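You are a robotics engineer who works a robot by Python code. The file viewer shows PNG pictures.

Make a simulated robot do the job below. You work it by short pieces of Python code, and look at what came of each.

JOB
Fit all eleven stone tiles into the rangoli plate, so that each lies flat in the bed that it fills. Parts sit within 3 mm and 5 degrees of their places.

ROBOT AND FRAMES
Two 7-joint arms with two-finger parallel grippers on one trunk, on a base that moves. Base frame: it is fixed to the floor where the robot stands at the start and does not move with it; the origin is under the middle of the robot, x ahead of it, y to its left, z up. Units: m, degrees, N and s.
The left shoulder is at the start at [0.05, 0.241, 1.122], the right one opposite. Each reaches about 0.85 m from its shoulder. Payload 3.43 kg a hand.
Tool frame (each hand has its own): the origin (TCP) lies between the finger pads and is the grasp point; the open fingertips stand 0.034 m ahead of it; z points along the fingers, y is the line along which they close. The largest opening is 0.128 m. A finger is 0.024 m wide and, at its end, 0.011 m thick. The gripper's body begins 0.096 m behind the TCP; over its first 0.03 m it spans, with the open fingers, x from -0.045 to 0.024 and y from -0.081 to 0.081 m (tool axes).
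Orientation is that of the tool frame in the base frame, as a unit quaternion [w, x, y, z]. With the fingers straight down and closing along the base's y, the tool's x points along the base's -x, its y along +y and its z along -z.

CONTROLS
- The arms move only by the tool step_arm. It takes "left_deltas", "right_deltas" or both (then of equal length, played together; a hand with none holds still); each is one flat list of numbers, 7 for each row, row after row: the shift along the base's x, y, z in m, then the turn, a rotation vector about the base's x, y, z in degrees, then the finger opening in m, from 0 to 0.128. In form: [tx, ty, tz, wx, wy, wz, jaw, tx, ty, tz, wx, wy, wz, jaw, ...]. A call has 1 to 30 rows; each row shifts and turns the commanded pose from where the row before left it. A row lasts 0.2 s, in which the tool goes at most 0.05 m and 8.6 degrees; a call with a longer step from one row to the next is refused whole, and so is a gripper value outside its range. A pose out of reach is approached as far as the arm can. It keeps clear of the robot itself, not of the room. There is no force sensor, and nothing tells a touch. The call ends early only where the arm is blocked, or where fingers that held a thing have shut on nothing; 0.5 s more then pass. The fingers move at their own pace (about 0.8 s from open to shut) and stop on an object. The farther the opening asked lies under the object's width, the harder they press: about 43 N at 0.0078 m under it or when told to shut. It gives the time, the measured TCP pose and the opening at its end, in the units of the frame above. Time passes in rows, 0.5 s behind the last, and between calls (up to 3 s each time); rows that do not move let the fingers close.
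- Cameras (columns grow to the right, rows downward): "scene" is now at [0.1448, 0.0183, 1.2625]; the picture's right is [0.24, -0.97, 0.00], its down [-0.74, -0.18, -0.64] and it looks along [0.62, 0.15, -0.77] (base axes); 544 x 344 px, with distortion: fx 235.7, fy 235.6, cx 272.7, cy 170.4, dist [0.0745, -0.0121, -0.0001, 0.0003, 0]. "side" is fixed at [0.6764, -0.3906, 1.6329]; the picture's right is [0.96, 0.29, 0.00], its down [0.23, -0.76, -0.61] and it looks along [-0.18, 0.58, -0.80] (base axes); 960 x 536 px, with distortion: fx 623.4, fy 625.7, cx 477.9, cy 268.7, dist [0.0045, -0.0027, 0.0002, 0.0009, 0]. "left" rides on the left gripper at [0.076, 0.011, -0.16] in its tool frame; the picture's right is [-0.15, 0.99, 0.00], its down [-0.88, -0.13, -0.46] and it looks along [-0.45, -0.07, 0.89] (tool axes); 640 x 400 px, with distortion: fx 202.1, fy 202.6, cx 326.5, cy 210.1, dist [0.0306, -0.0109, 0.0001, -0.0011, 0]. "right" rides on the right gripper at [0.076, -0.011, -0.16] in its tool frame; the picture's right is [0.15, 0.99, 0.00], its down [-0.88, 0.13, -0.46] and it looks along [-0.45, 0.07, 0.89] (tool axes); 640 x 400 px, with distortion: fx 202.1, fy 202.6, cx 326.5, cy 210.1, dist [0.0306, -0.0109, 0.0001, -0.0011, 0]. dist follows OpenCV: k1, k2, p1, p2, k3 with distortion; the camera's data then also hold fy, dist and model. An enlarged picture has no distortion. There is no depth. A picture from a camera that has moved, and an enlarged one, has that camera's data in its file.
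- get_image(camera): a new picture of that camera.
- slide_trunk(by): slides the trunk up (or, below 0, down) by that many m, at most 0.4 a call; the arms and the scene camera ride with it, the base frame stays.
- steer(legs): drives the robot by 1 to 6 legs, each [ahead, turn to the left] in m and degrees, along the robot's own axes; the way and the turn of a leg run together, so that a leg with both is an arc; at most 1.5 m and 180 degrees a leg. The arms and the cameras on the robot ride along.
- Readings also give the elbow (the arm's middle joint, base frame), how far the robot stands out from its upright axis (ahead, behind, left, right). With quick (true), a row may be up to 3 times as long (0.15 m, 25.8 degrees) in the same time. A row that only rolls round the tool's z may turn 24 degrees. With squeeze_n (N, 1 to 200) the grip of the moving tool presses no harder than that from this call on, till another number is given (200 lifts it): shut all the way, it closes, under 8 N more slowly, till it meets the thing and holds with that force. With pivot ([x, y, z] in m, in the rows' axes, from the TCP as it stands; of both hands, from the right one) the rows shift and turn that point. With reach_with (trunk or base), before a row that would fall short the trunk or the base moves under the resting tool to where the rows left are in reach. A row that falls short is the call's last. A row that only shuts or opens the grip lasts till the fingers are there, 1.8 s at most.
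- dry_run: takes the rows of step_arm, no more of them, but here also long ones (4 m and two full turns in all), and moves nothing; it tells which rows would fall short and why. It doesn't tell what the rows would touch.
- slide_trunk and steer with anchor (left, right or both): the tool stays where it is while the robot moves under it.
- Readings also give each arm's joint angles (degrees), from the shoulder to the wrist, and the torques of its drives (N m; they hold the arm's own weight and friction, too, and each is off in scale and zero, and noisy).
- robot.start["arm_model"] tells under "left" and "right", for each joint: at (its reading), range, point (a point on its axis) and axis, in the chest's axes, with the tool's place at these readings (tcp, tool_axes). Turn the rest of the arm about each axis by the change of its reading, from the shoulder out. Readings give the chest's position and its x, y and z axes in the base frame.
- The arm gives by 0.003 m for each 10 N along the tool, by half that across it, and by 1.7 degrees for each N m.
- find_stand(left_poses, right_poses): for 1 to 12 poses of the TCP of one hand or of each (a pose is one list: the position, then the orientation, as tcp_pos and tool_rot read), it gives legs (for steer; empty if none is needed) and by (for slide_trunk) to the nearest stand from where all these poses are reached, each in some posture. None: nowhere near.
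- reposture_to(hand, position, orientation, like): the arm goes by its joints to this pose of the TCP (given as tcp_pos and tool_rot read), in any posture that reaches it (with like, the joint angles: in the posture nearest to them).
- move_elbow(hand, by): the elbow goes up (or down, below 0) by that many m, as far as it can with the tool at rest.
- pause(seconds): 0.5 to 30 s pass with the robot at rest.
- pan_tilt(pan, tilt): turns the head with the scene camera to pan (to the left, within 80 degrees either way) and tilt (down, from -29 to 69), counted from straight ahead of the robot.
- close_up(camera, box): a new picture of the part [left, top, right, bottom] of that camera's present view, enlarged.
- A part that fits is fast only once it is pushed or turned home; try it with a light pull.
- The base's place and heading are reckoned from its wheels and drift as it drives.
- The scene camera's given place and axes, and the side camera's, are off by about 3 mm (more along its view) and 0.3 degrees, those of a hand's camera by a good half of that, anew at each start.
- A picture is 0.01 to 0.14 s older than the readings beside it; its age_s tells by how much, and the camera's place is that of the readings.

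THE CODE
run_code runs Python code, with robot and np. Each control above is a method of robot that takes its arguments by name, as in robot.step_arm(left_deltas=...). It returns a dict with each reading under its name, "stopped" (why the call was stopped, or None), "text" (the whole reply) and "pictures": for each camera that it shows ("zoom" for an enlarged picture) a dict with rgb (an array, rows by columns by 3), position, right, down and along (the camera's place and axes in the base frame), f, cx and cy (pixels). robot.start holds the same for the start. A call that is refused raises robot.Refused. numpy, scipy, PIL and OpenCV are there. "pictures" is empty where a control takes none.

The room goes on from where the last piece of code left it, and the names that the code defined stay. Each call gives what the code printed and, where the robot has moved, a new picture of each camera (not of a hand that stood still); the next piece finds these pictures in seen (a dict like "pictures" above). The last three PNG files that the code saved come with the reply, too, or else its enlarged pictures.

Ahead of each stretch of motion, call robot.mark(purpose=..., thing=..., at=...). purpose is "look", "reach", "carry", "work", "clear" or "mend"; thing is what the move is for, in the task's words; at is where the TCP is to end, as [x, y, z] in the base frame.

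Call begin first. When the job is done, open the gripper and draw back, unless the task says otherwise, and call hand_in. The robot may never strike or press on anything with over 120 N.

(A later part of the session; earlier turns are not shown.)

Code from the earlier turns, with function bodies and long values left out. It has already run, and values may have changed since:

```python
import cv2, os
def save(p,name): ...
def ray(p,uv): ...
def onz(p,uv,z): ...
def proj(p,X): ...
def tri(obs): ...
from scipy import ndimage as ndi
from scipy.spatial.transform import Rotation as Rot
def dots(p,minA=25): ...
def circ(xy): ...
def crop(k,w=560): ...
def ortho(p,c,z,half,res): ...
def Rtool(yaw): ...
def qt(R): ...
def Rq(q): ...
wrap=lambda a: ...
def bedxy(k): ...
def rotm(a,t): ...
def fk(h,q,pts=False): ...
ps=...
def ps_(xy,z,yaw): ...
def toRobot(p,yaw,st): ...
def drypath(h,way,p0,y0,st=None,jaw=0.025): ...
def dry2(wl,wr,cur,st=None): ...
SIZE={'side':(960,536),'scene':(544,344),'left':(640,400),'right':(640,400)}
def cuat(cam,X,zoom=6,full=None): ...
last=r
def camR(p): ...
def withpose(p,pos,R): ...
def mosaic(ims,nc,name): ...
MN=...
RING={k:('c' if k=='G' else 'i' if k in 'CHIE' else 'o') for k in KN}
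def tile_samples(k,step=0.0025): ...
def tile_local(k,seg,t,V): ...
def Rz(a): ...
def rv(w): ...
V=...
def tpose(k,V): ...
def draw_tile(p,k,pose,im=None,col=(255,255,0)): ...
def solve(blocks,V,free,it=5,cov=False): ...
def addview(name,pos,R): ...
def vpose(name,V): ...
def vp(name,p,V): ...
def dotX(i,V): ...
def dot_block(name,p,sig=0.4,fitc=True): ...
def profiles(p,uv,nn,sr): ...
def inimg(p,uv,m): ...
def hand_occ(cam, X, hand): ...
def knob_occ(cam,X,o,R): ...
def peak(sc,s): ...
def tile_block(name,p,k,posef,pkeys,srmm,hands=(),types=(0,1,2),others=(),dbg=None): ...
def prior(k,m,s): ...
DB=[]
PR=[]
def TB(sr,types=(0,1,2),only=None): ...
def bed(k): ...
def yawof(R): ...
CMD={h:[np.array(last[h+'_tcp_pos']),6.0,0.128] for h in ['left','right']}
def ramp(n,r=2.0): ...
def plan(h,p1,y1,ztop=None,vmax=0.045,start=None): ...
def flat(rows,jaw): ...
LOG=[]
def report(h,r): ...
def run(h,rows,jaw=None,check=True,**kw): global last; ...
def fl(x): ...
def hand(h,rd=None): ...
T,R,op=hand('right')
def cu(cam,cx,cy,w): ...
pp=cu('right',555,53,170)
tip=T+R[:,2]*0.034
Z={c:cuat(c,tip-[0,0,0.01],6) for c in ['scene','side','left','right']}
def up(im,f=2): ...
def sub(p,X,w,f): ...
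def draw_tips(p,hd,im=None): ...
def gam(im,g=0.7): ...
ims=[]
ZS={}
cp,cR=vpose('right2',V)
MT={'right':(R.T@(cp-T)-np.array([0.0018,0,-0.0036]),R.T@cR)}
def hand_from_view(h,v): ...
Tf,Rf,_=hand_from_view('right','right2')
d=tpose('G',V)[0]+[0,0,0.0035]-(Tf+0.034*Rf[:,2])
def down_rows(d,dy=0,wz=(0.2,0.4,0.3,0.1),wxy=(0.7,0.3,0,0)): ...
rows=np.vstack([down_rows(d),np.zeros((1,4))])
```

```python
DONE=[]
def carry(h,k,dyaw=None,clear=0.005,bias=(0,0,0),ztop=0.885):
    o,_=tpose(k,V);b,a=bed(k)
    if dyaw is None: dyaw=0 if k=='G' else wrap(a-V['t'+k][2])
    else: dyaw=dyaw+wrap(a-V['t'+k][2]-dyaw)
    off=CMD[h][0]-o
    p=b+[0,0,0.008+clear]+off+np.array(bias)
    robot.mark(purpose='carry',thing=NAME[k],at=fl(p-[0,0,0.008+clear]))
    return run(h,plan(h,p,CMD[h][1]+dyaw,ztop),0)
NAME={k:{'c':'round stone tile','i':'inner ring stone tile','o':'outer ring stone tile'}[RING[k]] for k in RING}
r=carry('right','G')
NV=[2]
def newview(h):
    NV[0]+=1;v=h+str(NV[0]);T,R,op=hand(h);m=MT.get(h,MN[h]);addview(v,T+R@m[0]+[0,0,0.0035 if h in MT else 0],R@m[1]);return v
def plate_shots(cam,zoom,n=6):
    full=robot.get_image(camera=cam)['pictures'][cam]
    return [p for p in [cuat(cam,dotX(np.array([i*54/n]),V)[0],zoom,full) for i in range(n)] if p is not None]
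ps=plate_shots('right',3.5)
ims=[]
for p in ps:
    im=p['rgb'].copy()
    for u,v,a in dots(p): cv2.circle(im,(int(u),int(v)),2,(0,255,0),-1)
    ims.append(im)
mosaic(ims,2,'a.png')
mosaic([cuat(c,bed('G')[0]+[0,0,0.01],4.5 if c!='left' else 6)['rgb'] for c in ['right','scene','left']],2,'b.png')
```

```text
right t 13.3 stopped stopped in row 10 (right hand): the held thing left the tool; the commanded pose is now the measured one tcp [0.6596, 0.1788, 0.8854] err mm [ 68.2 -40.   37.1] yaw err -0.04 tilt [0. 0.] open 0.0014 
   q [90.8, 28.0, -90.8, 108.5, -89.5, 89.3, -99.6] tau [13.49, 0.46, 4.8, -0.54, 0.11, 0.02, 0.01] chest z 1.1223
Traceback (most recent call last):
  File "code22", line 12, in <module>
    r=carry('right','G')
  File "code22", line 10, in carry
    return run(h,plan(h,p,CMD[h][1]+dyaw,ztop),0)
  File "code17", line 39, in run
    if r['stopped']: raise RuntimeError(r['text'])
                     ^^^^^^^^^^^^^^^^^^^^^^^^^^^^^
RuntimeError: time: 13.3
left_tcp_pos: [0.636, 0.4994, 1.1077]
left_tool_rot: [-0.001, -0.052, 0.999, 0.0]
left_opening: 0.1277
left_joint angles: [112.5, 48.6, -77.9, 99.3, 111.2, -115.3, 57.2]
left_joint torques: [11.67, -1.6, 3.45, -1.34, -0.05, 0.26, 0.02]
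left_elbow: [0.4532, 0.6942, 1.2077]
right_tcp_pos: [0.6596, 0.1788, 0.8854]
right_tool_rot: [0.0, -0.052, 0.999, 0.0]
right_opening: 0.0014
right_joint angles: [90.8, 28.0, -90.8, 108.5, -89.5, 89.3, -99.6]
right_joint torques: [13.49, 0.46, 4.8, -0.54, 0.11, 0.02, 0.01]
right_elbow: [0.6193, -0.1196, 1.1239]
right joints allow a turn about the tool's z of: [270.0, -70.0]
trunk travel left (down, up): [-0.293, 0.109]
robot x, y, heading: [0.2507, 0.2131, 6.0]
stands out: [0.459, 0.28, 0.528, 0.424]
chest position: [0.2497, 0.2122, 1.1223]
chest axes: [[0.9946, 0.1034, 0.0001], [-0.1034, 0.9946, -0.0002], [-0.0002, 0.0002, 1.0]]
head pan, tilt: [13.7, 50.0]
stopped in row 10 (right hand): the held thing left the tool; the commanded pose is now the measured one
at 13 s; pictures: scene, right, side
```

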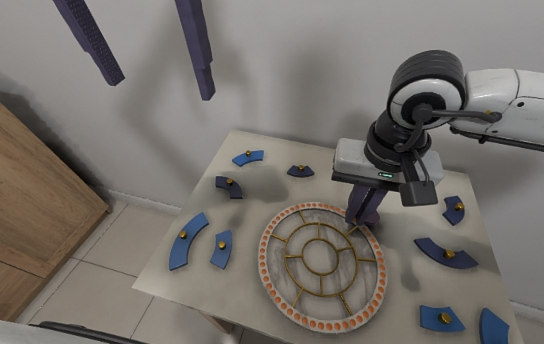

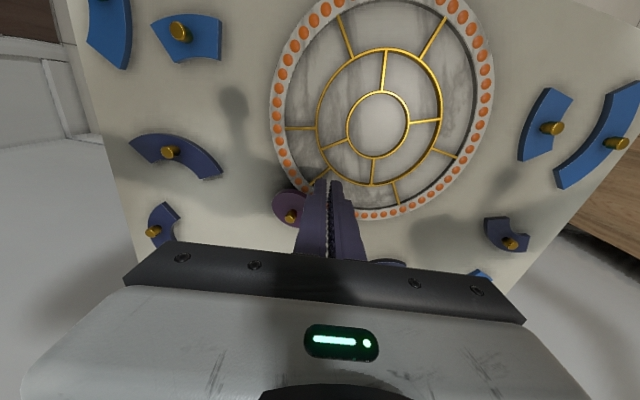

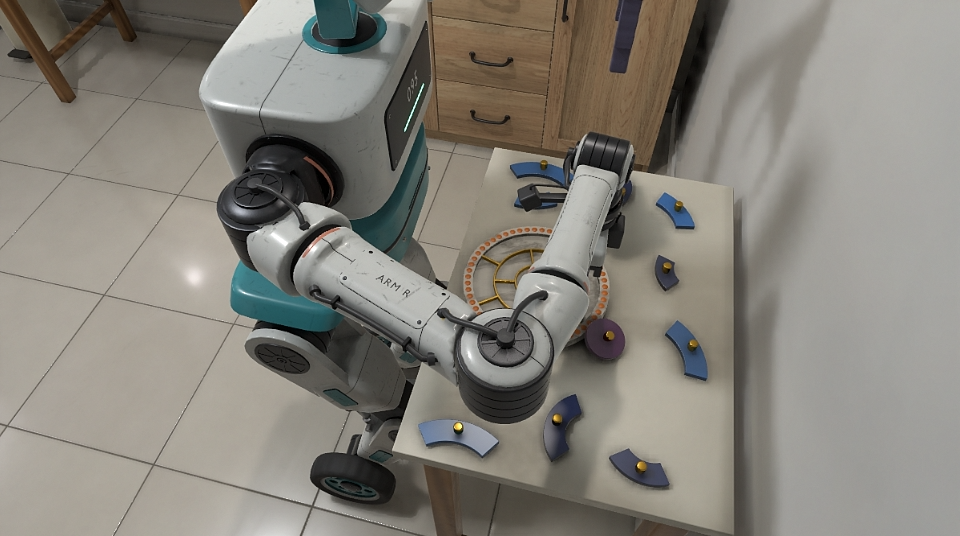

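```python
last=dict(last);CMD['right']=[np.array(last['right_tcp_pos']),6.0,0.0]
NV=[2]
def newview(h):
    NV[0]+=1;v=h+str(NV[0]);T,R,op=hand(h);m=MT.get(h,MN[h]);addview(v,T+R@m[0]+[0,0,0.0035 if h in MT else 0],R@m[1]);return v
def plate_shots(cam,zoom,n=6):
    full=robot.get_image(camera=cam)['pictures'][cam]
    return [p for p in [cuat(cam,dotX(np.array([i*54/n]),V)[0],zoom,full) for i in range(n)] if p is not None]
X=onz(vp('side0',seen['side'],V),(605,339),0.795)[0];print(X)
Z={c:cuat(c,X,6) for c in ['side','right','left','scene']}
save(Z['side'],'a.png');mosaic([gam(Z[c]['rgb']) for c in ['right','left','scene']]+[gam(cu('right',330,215,150)['rgb'])],2,'b.png')
for c,v in [('left','left1'),('scene','scene1'),('side','side0')]:
    p=cuat(c,V['plate'],2.5);d=dots(p);print(c,len(d),circ(onz(vp(v,p,V),d[:,:2],V['plate'][2])[:,:2]),np.median(abs(dot_block(v,p)[0](V))))
print(V['plate'])
```

```text
[0.7185 0.1491 0.795 ]
left 49 (array([0.5898, 0.2193]), np.float64(0.11310199574172701), np.float64(0.0001058163155131777)) 0.5985327208814084
scene 41 (array([0.5899, 0.2195]), np.float64(0.11317498509048718), np.float64(9.984970771131835e-05)) 0.47010851623142
side 29 (array([0.5895, 0.2198]), np.float64(0.11309407490301865), np.float64(0.0001313307972628665)) 0.5090839044070705
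[0.5897 0.2195 0.8023]
at 13 s; pictures: a.png, b.png
```

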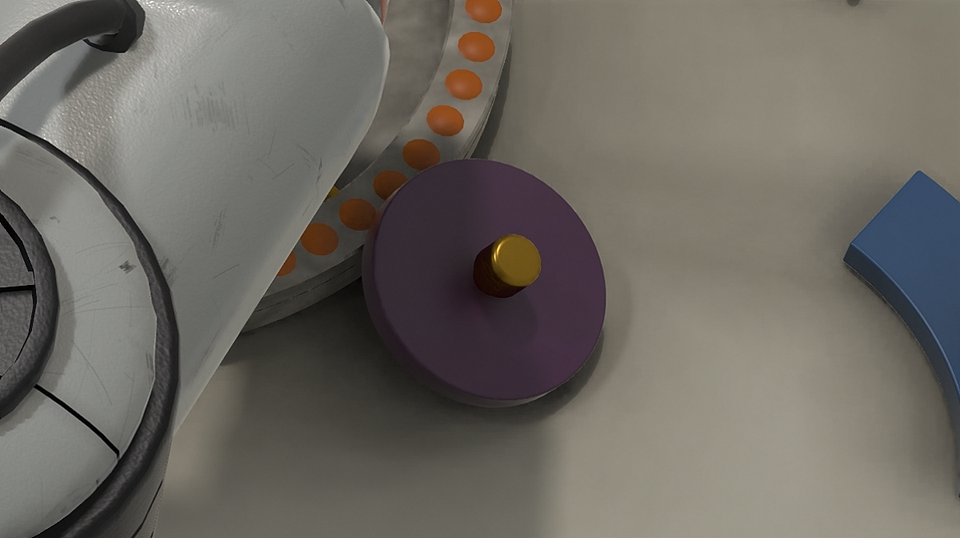

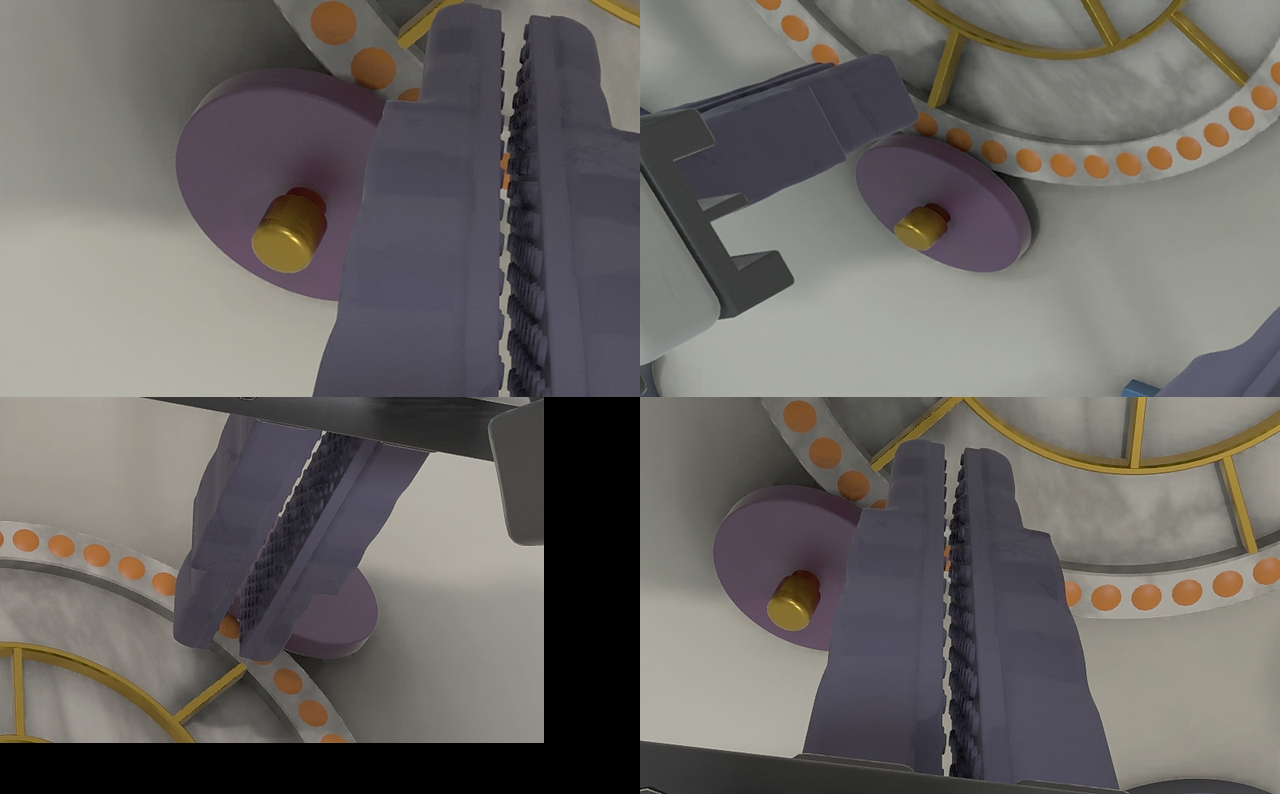

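```python
def loc_plate(v,cam,zoom,sig,n=6,pr=(0.003,0.4)):
    ps=plate_shots(cam,zoom,n) if n>1 else [cuat(cam,V['plate'],zoom)]
    p0=prior('v'+v,V['v'+v].copy(),[pr[0]]*3+[pr[1]]*3)
    for rob in [30,2.5]:
        bl=[b for b in [dot_block(v,p,sig,False) for p in ps] if b]
        solve([(f,k,rob) for f,k,_ in bl]+[p0],V,['v'+v],4)
    res=np.concatenate([b[0](V) for b in bl]) if bl else np.zeros(1)
    print(' loc',v,'n',len(res)//2,'med %.2f'%np.median(abs(res)),(V['v'+v]*([1e3]*3+[1]*3)).round(2))
    return bl+[p0]
def cloneview(base):
    NV[0]+=1;v=base.rstrip('0123456789')+str(NV[0]);addview(v,*vpose(base,V));return v
def hpose(V):
    t=V['held'];return t[:3],rv([t[3],t[4],0])@Rz(t[5])
vr=newview('right');loc_plate(vr,'right',3.5,0.7)
vs={'right':vr}
for c,b in [('left','left1'),('scene','scene1'),('side','side0')]:
    vs[c]=cloneview(b);loc_plate(vs[c],c,2.5 if c!='side' else 4,0.4,1,(0.0005,0.05))
V['held']=np.array([0.715,0.143,0.802,8.6,15.8,0])
hs=[hand_from_view('right',vr),hand('left')]
for sr in [5,4,3,2,1,0.7,0.7]:
    tb=[tile_block(vs[c],Z[c],'G',hpose,['held'],sr,hs,(0,1) if sr>1 else (0,1,2)) for c in Z]
    sd=solve([(b[0],b[1],max(1,sr*2)) for b in tb if b]+[prior('held',[0.715,0.143,0.802,8.6,15.8,0],[.02,.02,.02,5,5,1e-3])],V,['held'],4,True)
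print(V['held'],sd)
mosaic([gam(draw_tile(vp(vs[c],Z[c],V),'G',hpose(V)))[:440,-760:][:,:640] for c in Z],2,'a.png')
print(hs[0][0]-last['right_tcp_pos'])
```

```text
loc right3 n 49 med 0.07 [-2.58 -1.02  0.66  0.07 -0.04  0.03]
 loc left4 n 49 med 0.16 [-0.08  0.17 -0.15  0.   -0.   -0.  ]
 loc scene5 n 41 med 0.27 [ 0.19  0.29 -0.31 -0.02  0.02 -0.02]
 loc side6 n 30 med 0.18 [-0.03 -0.02  0.17 -0.01  0.   -0.  ]
[ 0.7191  0.1468  0.8015  9.5202 16.2884 -0.    ] {'held': array([0.    , 0.    , 0.0001, 0.1456, 0.1292, 0.001 ])}
[-0.0025 -0.0008  0.0042]
at 13 s; pictures: a.png
```

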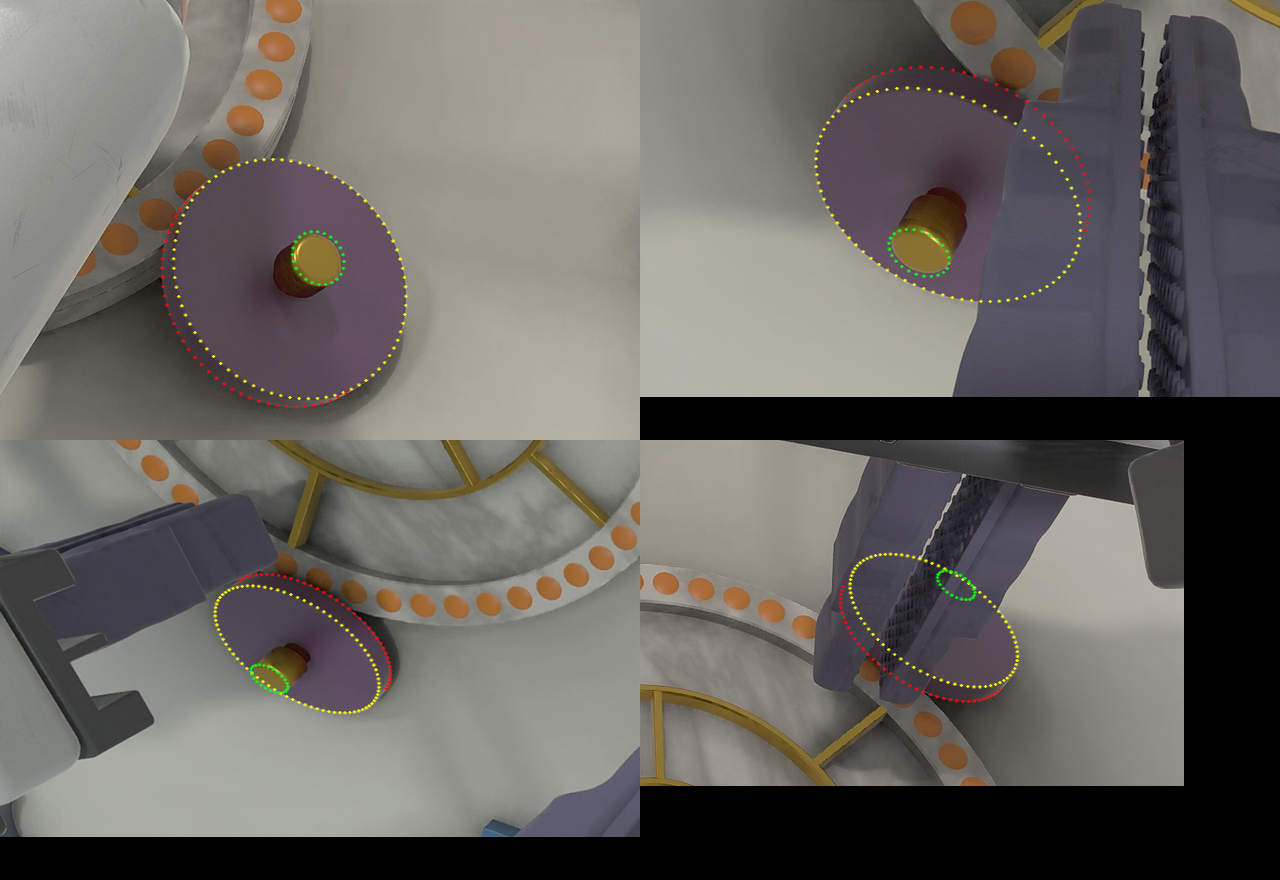

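```python
TILT={'left':np.zeros(3),'right':np.zeros(3)}
def Rfull(yaw,tilt): return rv(tilt)@Rtool(yaw).as_matrix()
def run(h,rows,jaw=None,tilts=None,check=True,**kw):
    # rows: dx,dy,dz,dyaw ; tilts: changes of the lean (rotation vector) per row
    global last
    rows=np.array(rows,float);jaw=CMD[h][2] if jaw is None else jaw;jw=np.broadcast_to(jaw,len(rows))
    tilts=np.zeros((len(rows),3)) if tilts is None else np.array(tilts,float)
    y,tl=CMD[h][1],TILT[h].copy();out=[]
    for r_,t_,j in zip(rows,tilts,jw):
        R0=Rfull(y,tl);y+=r_[3];tl=tl+t_;w=Rot.from_matrix(Rfull(y,tl)@R0.T).as_rotvec(degrees=True).round(6)
        out+=[float(x) for x in (*r_[:3],*w,j)]
    if check:
        t=robot.dry_run(**{h+'_deltas':out})['text']
        if 'every row is in reach' not in t: raise RuntimeError(t)
    r=robot.step_arm(**{h+'_deltas':out},**kw);last=r
    CMD[h]=[CMD[h][0]+rows[:,:3].sum(0),y,float(jw[-1])];TILT[h]=tl
    LOG.append((h,CMD[h][0].copy(),CMD[h][1],{a:b for a,b in r.items() if a!='pictures'}))
    report(h,r)
    if r['stopped']: raise RuntimeError(r['stopped'])
    return r
OFF={'right':np.array([-0.0022,-0.0005,0.0039]),'left':np.array([-0.001,0,0.0035])}  # picture world minus readings
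o,Rg=hpose(V);tl=np.r_[V['held'][3:5],0]
p=o+Rg[:,2]*(0.034+0.027)-OFF['right']
w=ramp(8);rows=np.outer(w,[*(p-CMD['right'][0]),-36.3])
robot.mark(purpose='mend',thing='round stone tile',at=fl(o+Rg[:,2]*0.035-OFF['right']))
r=run('right',rows,0.026,np.outer(w,tl))
vr=newview('right');loc_plate(vr,'right',3.5,0.7)
Tf,Rf,_=hand_from_view('right',vr);print('off',Tf-last['right_tcp_pos'],'tile in fingers',Rf.T@(o-Tf),np.degrees(Rf.T@Rg[:,2]))
Z={c:cuat(c,o+Rg[:,2]*0.015,6 if c!='right' else 4) for c in ['side','right','left','scene']};vs['right']=vr
ims=[]
for c in Z:
    q=vp(vs[c],sub(Z[c],o+Rg[:,2]*0.02,210 if c in('left','scene') else 315,3 if c in('left','scene') else 2),V);ims.append(gam(draw_tips(q,(Tf,Rf,0.026),draw_tile(q,'G',hpose(V)))))
mosaic(ims,2,'a.png')
```

```text
right t 15.4 stopped None tcp [0.7371, 0.1363, 0.8551] err mm [-1.2 -1.1 -0.3] yaw err -0.05 tilt [-15.94   9.47] open 0.026 
   q [83.6, 30.9, -87.7, 79.6, -76.4, 89.6, -95.6] tau [15.38, -0.26, 4.87, -0.3, 0.51, 0.12, 0.0] chest z 1.1223
 loc right7 n 42 med 0.11 [-1.3  -0.83  0.58  0.11  0.04  0.12]
off [-0.0014 -0.0005  0.0041] tile in fingers [0.0001 0.0009 0.061 ] [  0.1021   0.1648 -57.2955]
at 15 s; pictures: scene, right, side, a.png
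```

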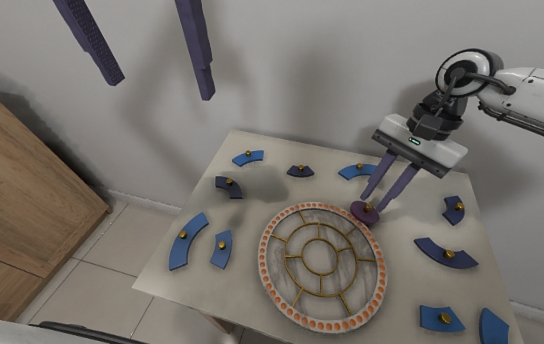

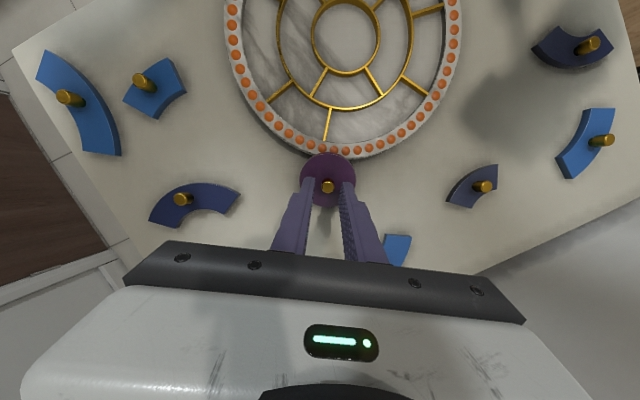

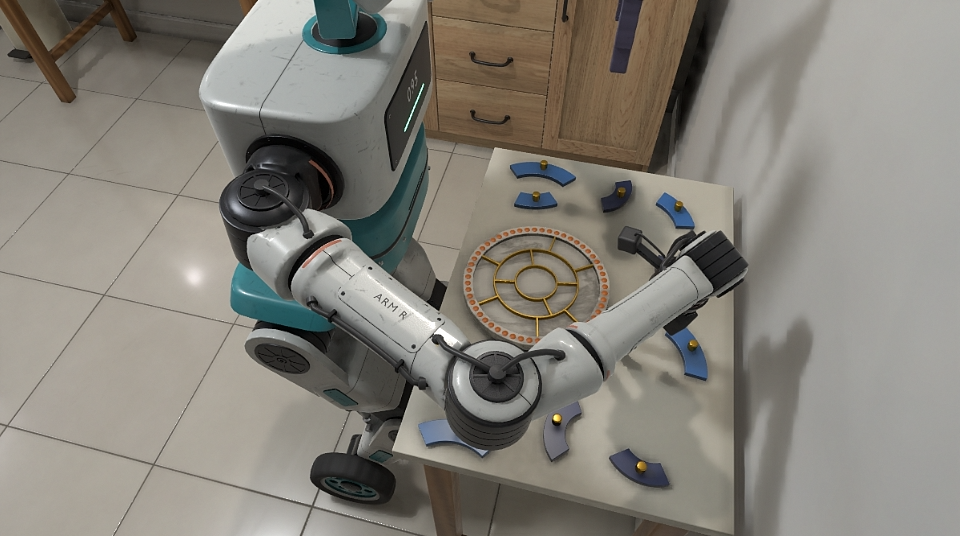

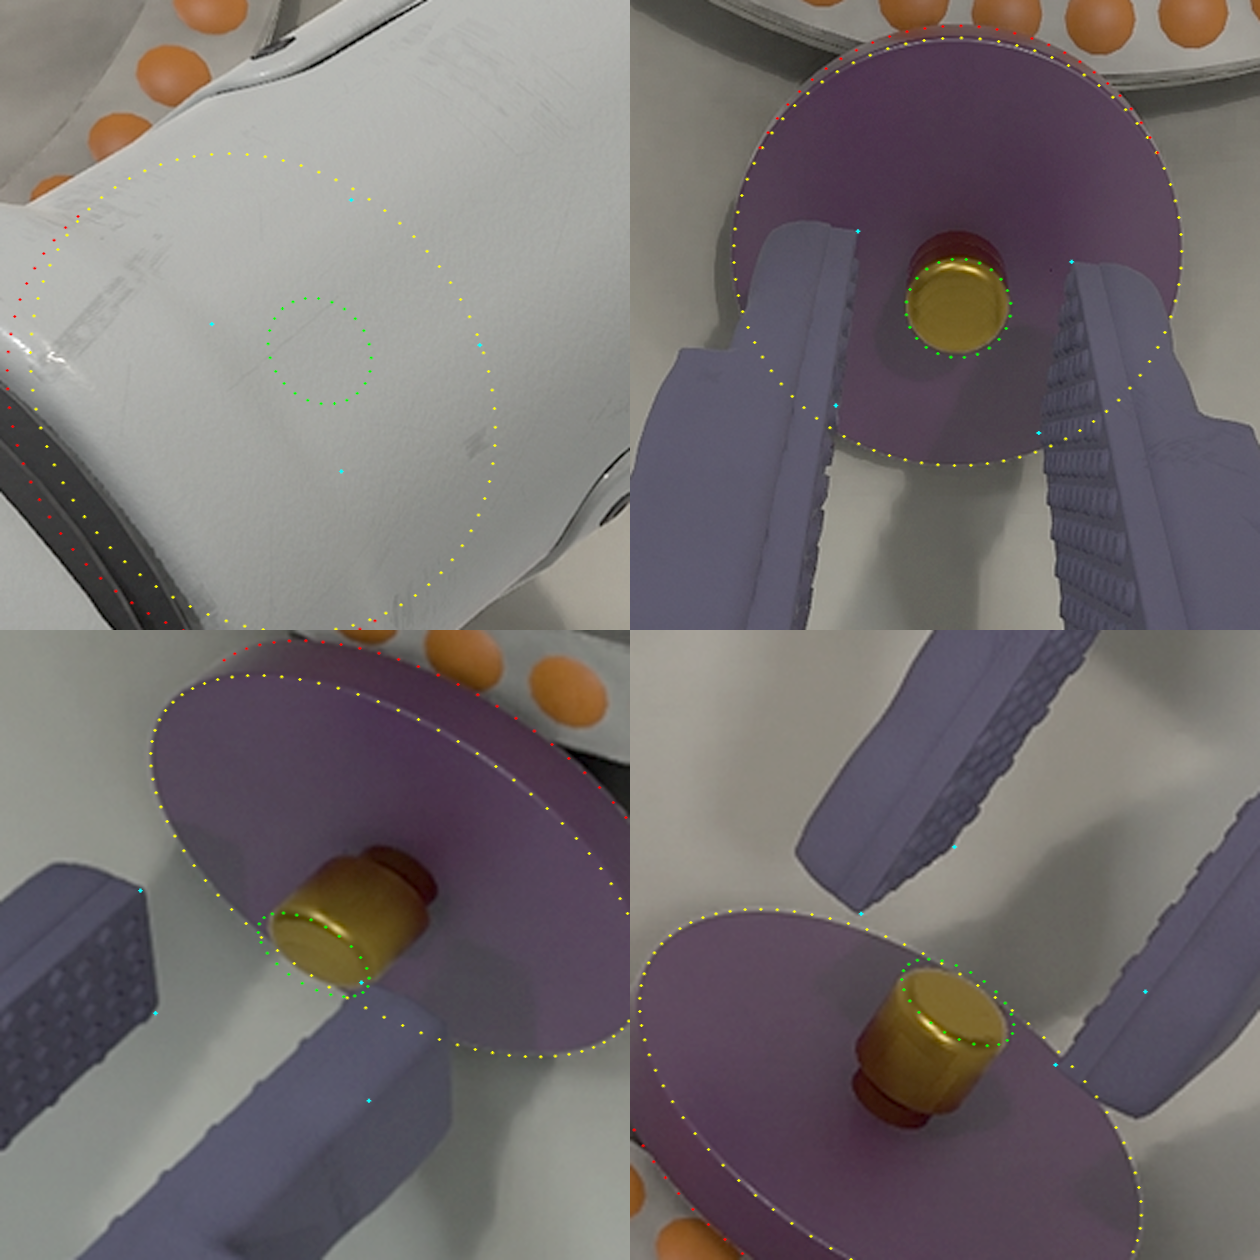

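```python
d=o+Rg[:,2]*0.0355-Tf
dl=d-Rg[:,2]*(d@Rg[:,2]);da=d-dl
rows=np.c_[np.outer([0.7,0.3,0,0,0],dl)+np.outer([0.2,0.4,0.3,0.1,0],da),np.zeros(5)]
r=run('right',rows,[0.026]*4+[0],squeeze_n=20)
INH={}
def inhand(h,k,relyaw=0,init=None,name=None):
    # pose of the held tile in an upright finger frame (origin between the tips, z up, x as base x at yaw 0)
    Rt=Rtool(0).as_matrix();T=np.array([0,0,0.034]);addview('inh',T+Rt@MT[h][0],Rt@MT[h][1])
    p=cu(h,327,190,135 if k=='G' else 175)
    V['held']=np.array([0,0,-0.002,0,0,relyaw]) if init is None else np.array(init,float)
    pr=prior('held',V['held'].copy(),[0.005,0.002,0.005,2,4,1e-3 if k=='G' else 5])
    for sr in [4,3,2,1,0.7,0.6]:
        b=tile_block('inh',p,k,hpose,['held'],sr,[(T,Rt,0.014)],(0,1) if sr>1 else (0,1,2))
        sd=solve([(b[0],b[1],max(1,sr*2)),pr],V,['held'],4,True)
    print(' in hand',(V['held']*[1e3,1e3,1e3,1,1,1]).round(2),'sd',(sd['held']*[1e3,1e3,1e3,1,1,1]).round(2),'med %.2f'%np.median(abs(b[0](V))))
    INH[k]=V['held'].copy()
    return gam(draw_tile(vp('inh',p,V),k,hpose(V)))
i1=inhand('right','G');s1=cuat('scene',o,6)['rgb'];l1=cuat('left',o,6)['rgb']
r=run('right',[[0,0,0.003,0],[0,0,0.003,0]],0)
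i2=inhand('right','G');s2=cuat('scene',o,6)['rgb'];l2=cuat('left',o,6)['rgb']
mosaic([i1,i2,gam(s1),gam(s2),gam(l1),gam(l2)],2,'a.png')
```

```text
right t 17.7 stopped None tcp [0.7295, 0.1405, 0.8329] err mm [-2.1 -2.   1.6] yaw err -0.05 tilt [-15.94   9.47] open 0.0132 
   q [81.3, 30.6, -88.6, 80.5, -78.0, 87.1, -95.0] tau [15.08, 0.73, 4.8, 0.87, 0.44, 0.0, 0.0] chest z 1.1223
 in hand [ 0.39 -0.04 -1.41 -0.01 -0.05 -0.  ] sd [0.38 0.12 0.6  1.52 1.92 0.  ] med 0.04
right t 18.4 stopped None tcp [0.73, 0.1408, 0.8364] err mm [-1.6 -1.7 -0.9] yaw err 0.08 tilt [-15.98   9.35] open 0.0132 
   q [81.7, 30.6, -88.3, 80.4, -77.7, 87.6, -94.9] tau [15.71, -0.51, 5.06, 0.77, 0.67, 0.09, -0.01] chest z 1.1223
 in hand [ 0.36 -0.04 -1.39 -0.05 -0.13 -0.  ] sd [0.4  0.13 0.6  1.55 1.96 0.  ] med 0.04
at 18 s; pictures: scene, right, side, a.png
```

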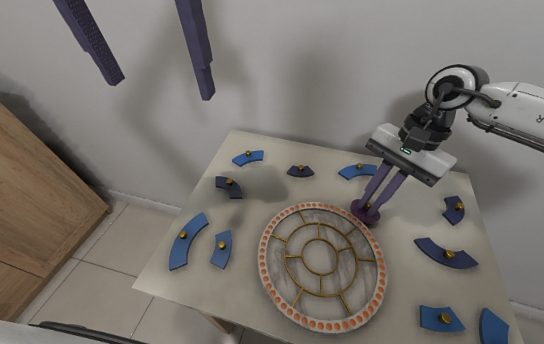

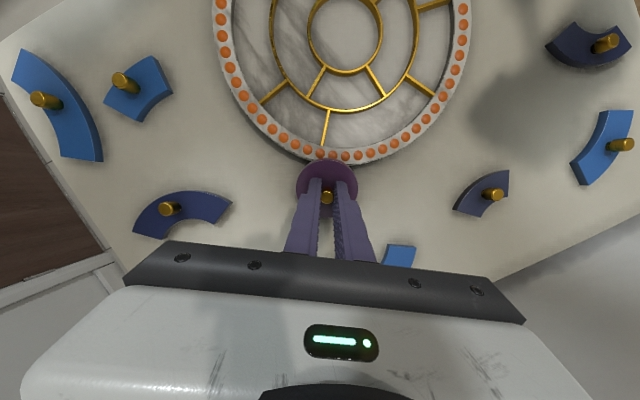

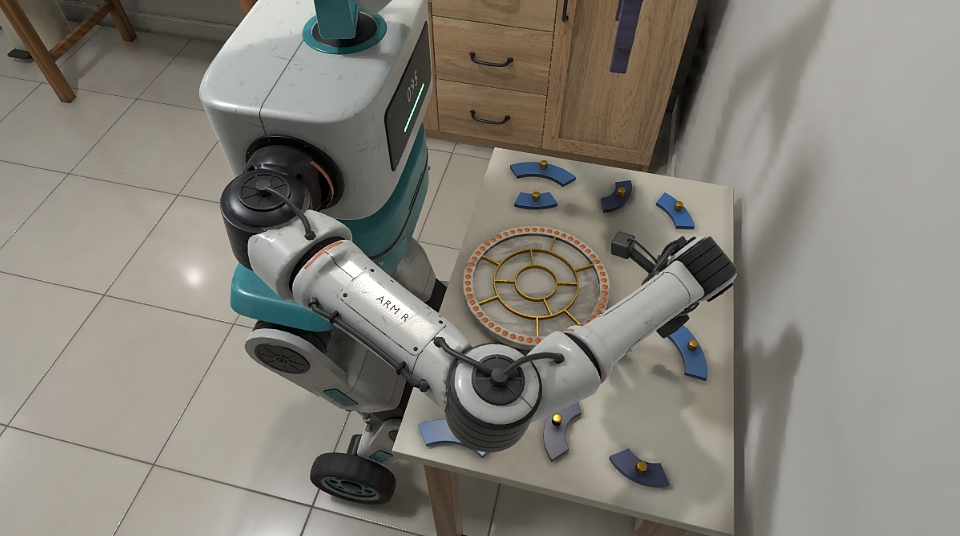

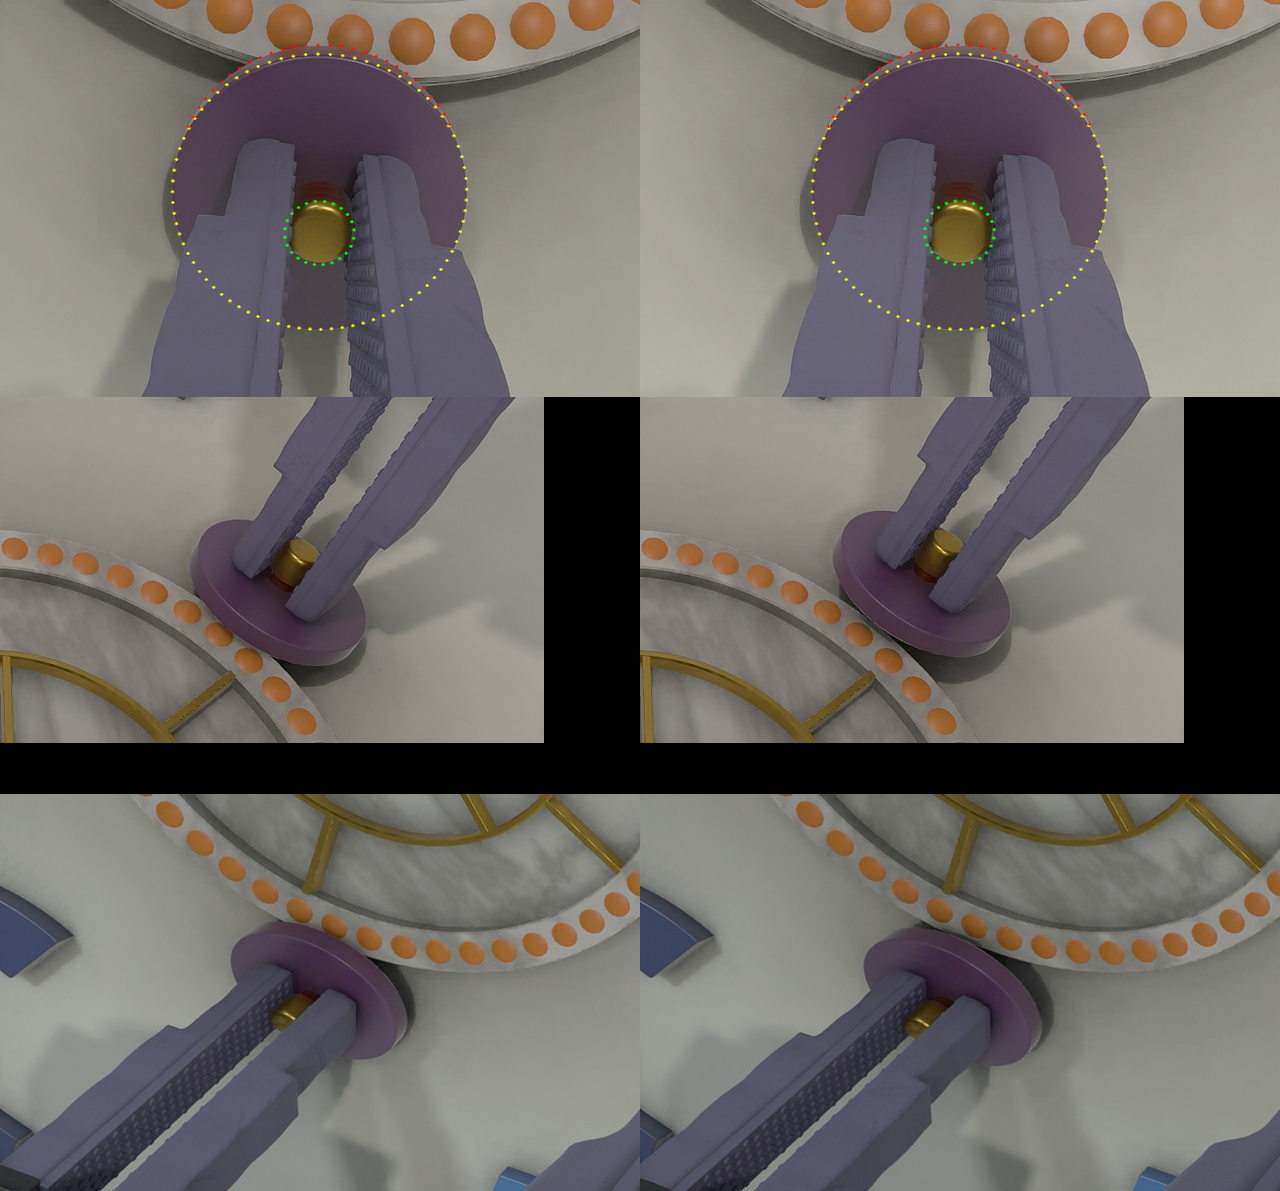

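```python
b,_=bed('G');p=b+[0,0,0.005+0.008+0.0355]-OFF['right'];p0=CMD['right'][0]
rows=np.zeros((11,4));tls=np.zeros((11,3))
rows[:3,2]=np.array([0.35,0.45,0.2])*(0.855-p0[2]);tls[:4]=np.outer([0.15,0.35,0.35,0.15],-TILT['right'])
rows[2:10,:2]=np.outer(ramp(8),(p-p0)[:2]);rows[-2:,2]=np.array([0.5,0.5])*(p[2]-0.855)
robot.mark(purpose='carry',thing='round stone tile',at=fl(p-[0,0,0.013]))
r=run('right',rows,0,tls)
i1=inhand('right','G',init=INH['G'])
def measure(h,k,cams=('scene','left','side'),others=None):
    # pose of the held tile over the plate, from the hand camera and the standing cameras
    vr=newview(h);loc_plate(vr,h,3,0.7);vs[h]=vr
    Tf,Rf,op=hand_from_view(h,vr);U=Rf@Rtool(0).as_matrix().T
    V['held']=INH[k].copy();o,R=hpose(V);o=Tf+0.034*Rf[:,2]+U@o;R=U@R
    V['held']=np.array([*o,-np.degrees(R[1,2]),np.degrees(R[0,2]),0 if k=='G' else np.degrees(np.arctan2(R[1,0],R[0,0]))])
    b,a=bed(k)
    def err(): 
        o,R=hpose(V);return np.r_[(o-R[:,2]*0.008-b)*1e3,V['held'][3:5],0 if k=='G' else wrap(V['held'][5]-a)].round(2)
    print(' fingers - reading',((Tf-last[h+'_tcp_pos'])*1e3).round(1),'fingers - cmd',((Tf-CMD[h][0])*1e3).round(1),'yaw-cmd %.2f'%wrap(yawof(Rf)-CMD[h][1]),'lean',np.degrees(Rf[:2,2]).round(2));print(' bottom - bed, hand cam',err())
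    Z={h:cu(h,327,190,135 if k=='G' else 175)}
    for c in cams:
        Z[c]=cuat(c,o,6 if c!='scene' else 4)
    pr=prior('held',V['held'].copy(),[0.002,0.002,0.002,2,2,1e-3 if k=='G' else 2])
    oth=[bed(j)[0] for j in DONE]
    for sr in [1.2,0.8,0.6]:
        tb=[tile_block(vs[c],Z[c],k,hpose,['held'],sr,[(Tf,Rf,op)],others=oth) for c in Z]
        sd=solve([x for x in tb if x]+[pr],V,['held'],4,True)
    print(' bottom - bed, all cams',err(),'sd',(sd['held']*[1e3,1e3,1e3,1,1,1]).round(2),[(c,len(x[0](V)),round(float(np.median(abs(x[0](V)))),2)) for c,x in zip(Z,tb) if x])
    ims=[gam(draw_tile(vp(vs[c],Z[c],V),k,hpose(V))) for c in Z]
    ims=[i if i.shape[1]<=640 else i[70:470,160:800] for i in ims]
    mosaic(ims,2,'m.png');return err()
e=measure('right','G',('scene','left'))
```

```text
right t 21.0 stopped None tcp [0.5895, 0.2185, 0.8471] err mm [-2.4 -1.5  0.2] yaw err 0.17 tilt [-0.11  0.03] open 0.0132 
   q [87.4, 20.1, -94.8, 115.3, -94.6, 85.8, -48.5] tau [12.66, 0.4, 4.41, 0.2, 0.04, -0.11, -0.02] chest z 1.1204
 in hand [-4.84  0.26  3.19 -1.77 -9.86  0.  ] sd [0.17 0.18 0.62 1.9  1.59 0.  ] med 0.36
 loc right8 n 64 med 0.11 [-0.2  -0.54 -0.58  0.09 -0.06 -0.06]
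 fingers - reading [-0.1 -0.4  3. ] fingers - cmd [-2.4 -1.9  3.1] yaw-cmd 0.11 lean [-0.05  0.12]
 bottom - bed, hand cam [-3.26  0.44  9.03 -6.33 -7.55  0.  ]
 bottom - bed, all cams [-3.21  0.31  8.99 -8.58 -6.8   0.  ] sd [0.15 0.11 0.42 1.07 1.38 0.  ] [('right', 25, 0.21), ('scene', 7, 0.85), ('left', 17, 0.49)]
at 21 s; pictures: scene, right, side, m.png
```

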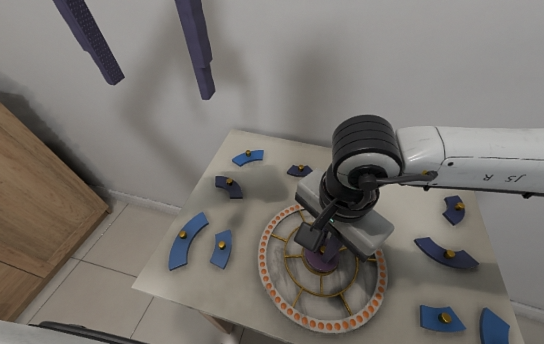

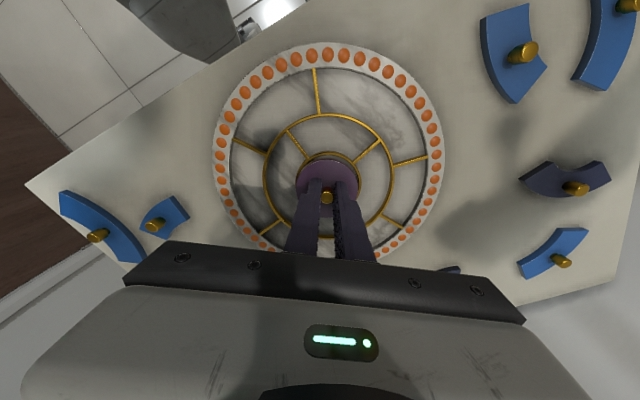

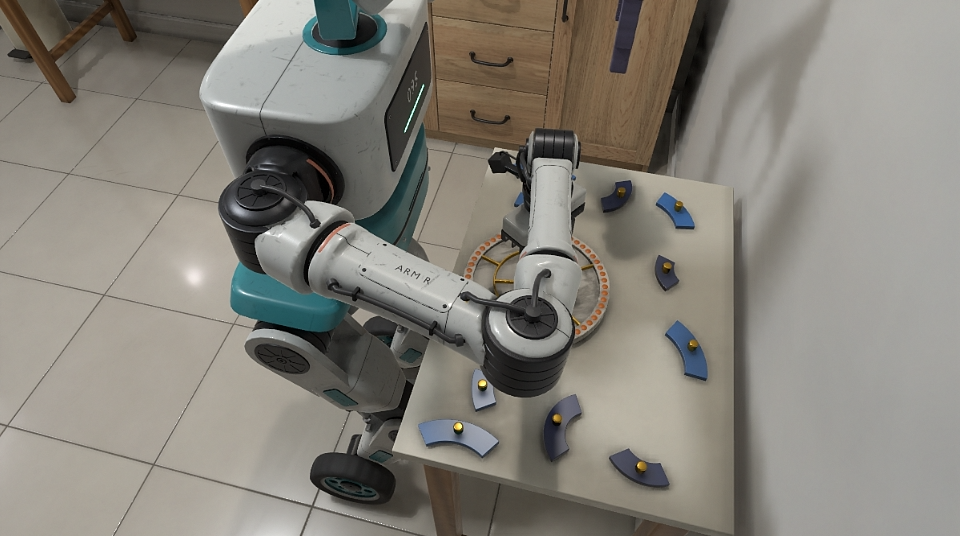

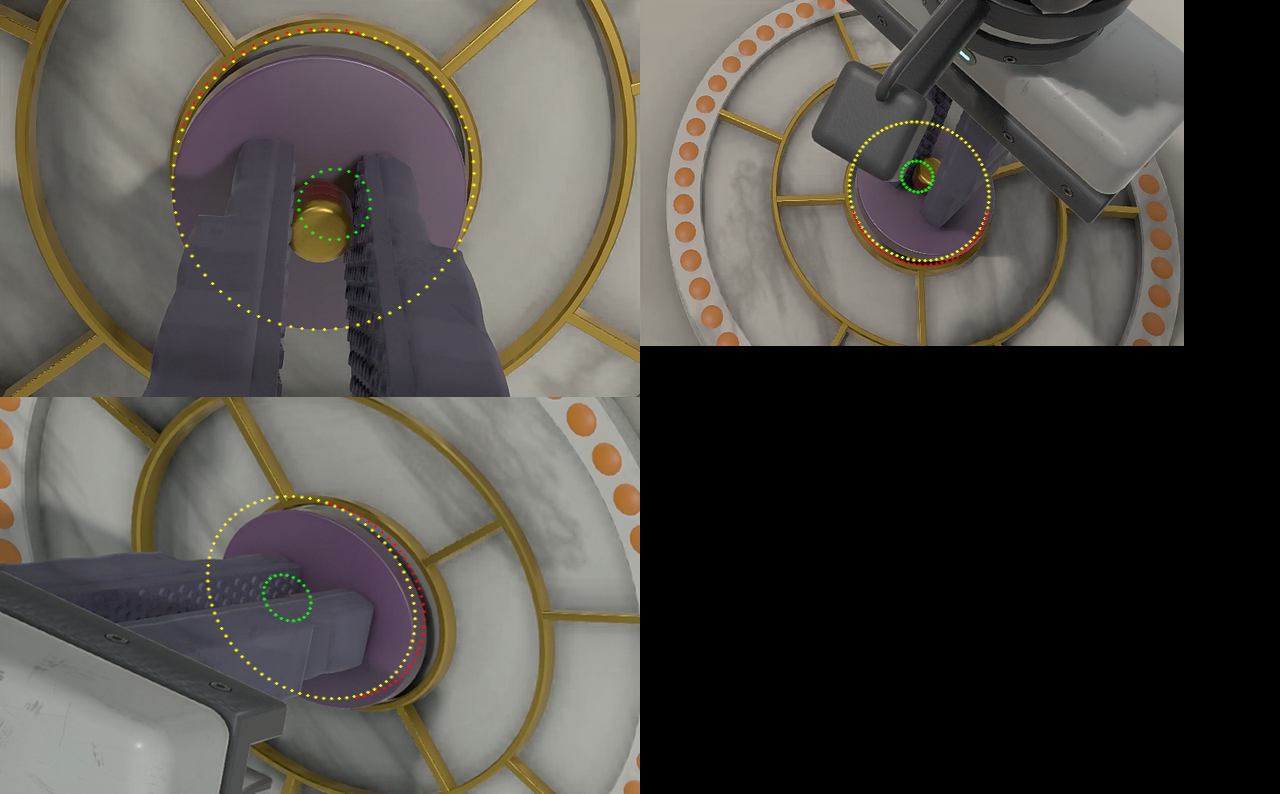

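```python
def tile_block(name,p,k,posef,pkeys,srmm,hands=(),types=(0,1,2),others=(),dbg=None):
    q=vp(name,p,V);o,R=posef(V);seg,t=tile_samples(k,0.0018);l,n=tile_local(k,seg,t,V)
    N=np.c_[n,0*t]@R.T;X=np.c_[l,0*t]@R.T+o;vd=q['position']-X;dist=np.linalg.norm(vd,axis=1);f=(vd*N).sum(1)/dist
    sel=[(np.nonzero(f<-0.005)[0],0),(np.nonzero(f>0.25)[0],1),(np.nonzero(f>0.18)[0],2)]
    sel=[x for x in sel if x[1] in types]
    I=np.concatenate([a for a,b in sel]);ty=np.concatenate([np.full(len(a),b) for a,b in sel])
    if len(I)==0: return None
    Y=X[I]-(ty==1)[:,None]*R[:,2]*V['th'][0]-N[I]*np.r_[0,V['ins']][ty][:,None];uv=proj(q,Y)
    tg=proj(q,Y+1e-4*np.cross(R[:,2],N[I]))-uv;nn=np.c_[-tg[:,1],tg[:,0]];nn/=np.linalg.norm(nn,axis=1,keepdims=True)
    nn*=np.sign(((proj(q,Y+1e-4*N[I])-uv)*nn).sum(1))[:,None]
    ppm=q['f']/((o-q['position'])@q['along'])*1e-3;sr=max(2,np.ceil(srmm*ppm))
    ok=inimg(p,uv,sr+4)&~knob_occ(q['position'],Y,o,R)
    for hd in hands: ok&=~hand_occ(q['position'],Y,hd)
    for oo in others: ok&=~knob_occ(q['position'],Y,oo,np.eye(3))
    if ok.sum()<5: return None
    I,ty,uv,nn=I[ok],ty[ok],uv[ok],nn[ok]
    s,pr=profiles(p,uv,nn,sr);g=np.linalg.norm(ndi.gaussian_filter1d(pr,1.8,axis=1,order=1),axis=2)*2
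    bl=np.log((pr[...,2]+10)/(pr[...,1]+10));db=-ndi.gaussian_filter1d(bl,5,axis=1,order=1)*12.5
    ins=np.clip((np.roll(bl,6,axis=1)-0.0)/0.08,0,1)
    sc=ins*np.where((ty==2)[:,None],g*(abs(db)<0.3),g*np.clip(db/0.08,0,1)**2);sc[:,abs(s)>sr]=0
    j,off,b=peak(sc,s);ok=(b>2.0)&(abs(off)<sr-0.3)
    if ok.sum()<5: return None
    I,ty,nn=I[ok],ty[ok],nn[ok];e=uv[ok]+off[ok,None]*nn;sg,tt=seg[I],t[I]
    sig=np.where(ty==0,1.0,1.8)*max(1,ppm*0.25)
    if dbg is not None: dbg.append((e,ty))
    def fn(V):
        o,R=posef(V);l,n=tile_local(k,sg,tt,V);l=l-n*np.r_[0,V['ins']][ty][:,None]
        Y=np.c_[l,-(ty==1).astype(float)*V['th'][0]]@R.T+o
        return ((proj(vp(name,p,V),Y)-e)*nn).sum(1)/sig
    return (fn,['v'+name,'r'+RING[k],'gap'+RING[k],'span'+k,'th','ins']+pkeys,1.0)
def inhand(h,k,relyaw=0,init=None,srs=(2,1.2,0.8,0.6)):
    Rt=Rtool(0).as_matrix();T=np.array([0,0,0.034]);addview('inh',T+Rt@MT[h][0],Rt@MT[h][1])
    p=cu(h,327,190,135 if k=='G' else 175)
    V['held']=np.array([0,0,-0.0012,0,0,relyaw]) if init is None else np.array(init,float)
    pr=prior('held',V['held'].copy(),[0.003,0.001,0.002,1,2,1e-3 if k=='G' else 3])
    for sr in srs:
        b=tile_block('inh',p,k,hpose,['held'],sr,[(T,Rt,0.014)],(0,1) if sr>1.3 else (0,1,2))
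        sd=solve([(b[0],b[1],max(1,sr*2)),pr],V,['held'],4,True)
    print(' in hand',(V['held']*[1e3,1e3,1e3,1,1,1]).round(2),'sd',(sd['held']*[1e3,1e3,1e3,1,1,1]).round(2),'n',len(b[0](V)),'med %.2f'%np.median(abs(b[0](V))))
    INH[k]=V['held'].copy()
    return gam(draw_tile(vp('inh',p,V),k,hpose(V)))
inhand('right','G')
e=measure('right','G',('scene','left'))
```

```text
in hand [ 0.26  0.04 -0.24  0.1   1.45 -0.  ] sd [0.18 0.09 0.52 0.85 0.56 0.  ] n 30 med 0.18
 loc right9 n 60 med 0.08 [-0.17 -0.46 -0.57  0.07 -0.06 -0.05]
 fingers - reading [-0.  -0.3  3. ] fingers - cmd [-2.4 -1.9  3.1] yaw-cmd 0.12 lean [-0.05  0.1 ]
 bottom - bed, hand cam [-0.17 -1.28  5.49  0.92  1.26  0.  ]
 bottom - bed, all cams [ 0.57 -2.17  3.08 -2.12  0.57  0.  ] sd [0.08 0.13 0.26 0.46 0.4  0.  ] [('right', 22, 0.21), ('scene', 39, 0.28), ('left', 58, 0.18)]
at 21 s; pictures: m.png
```

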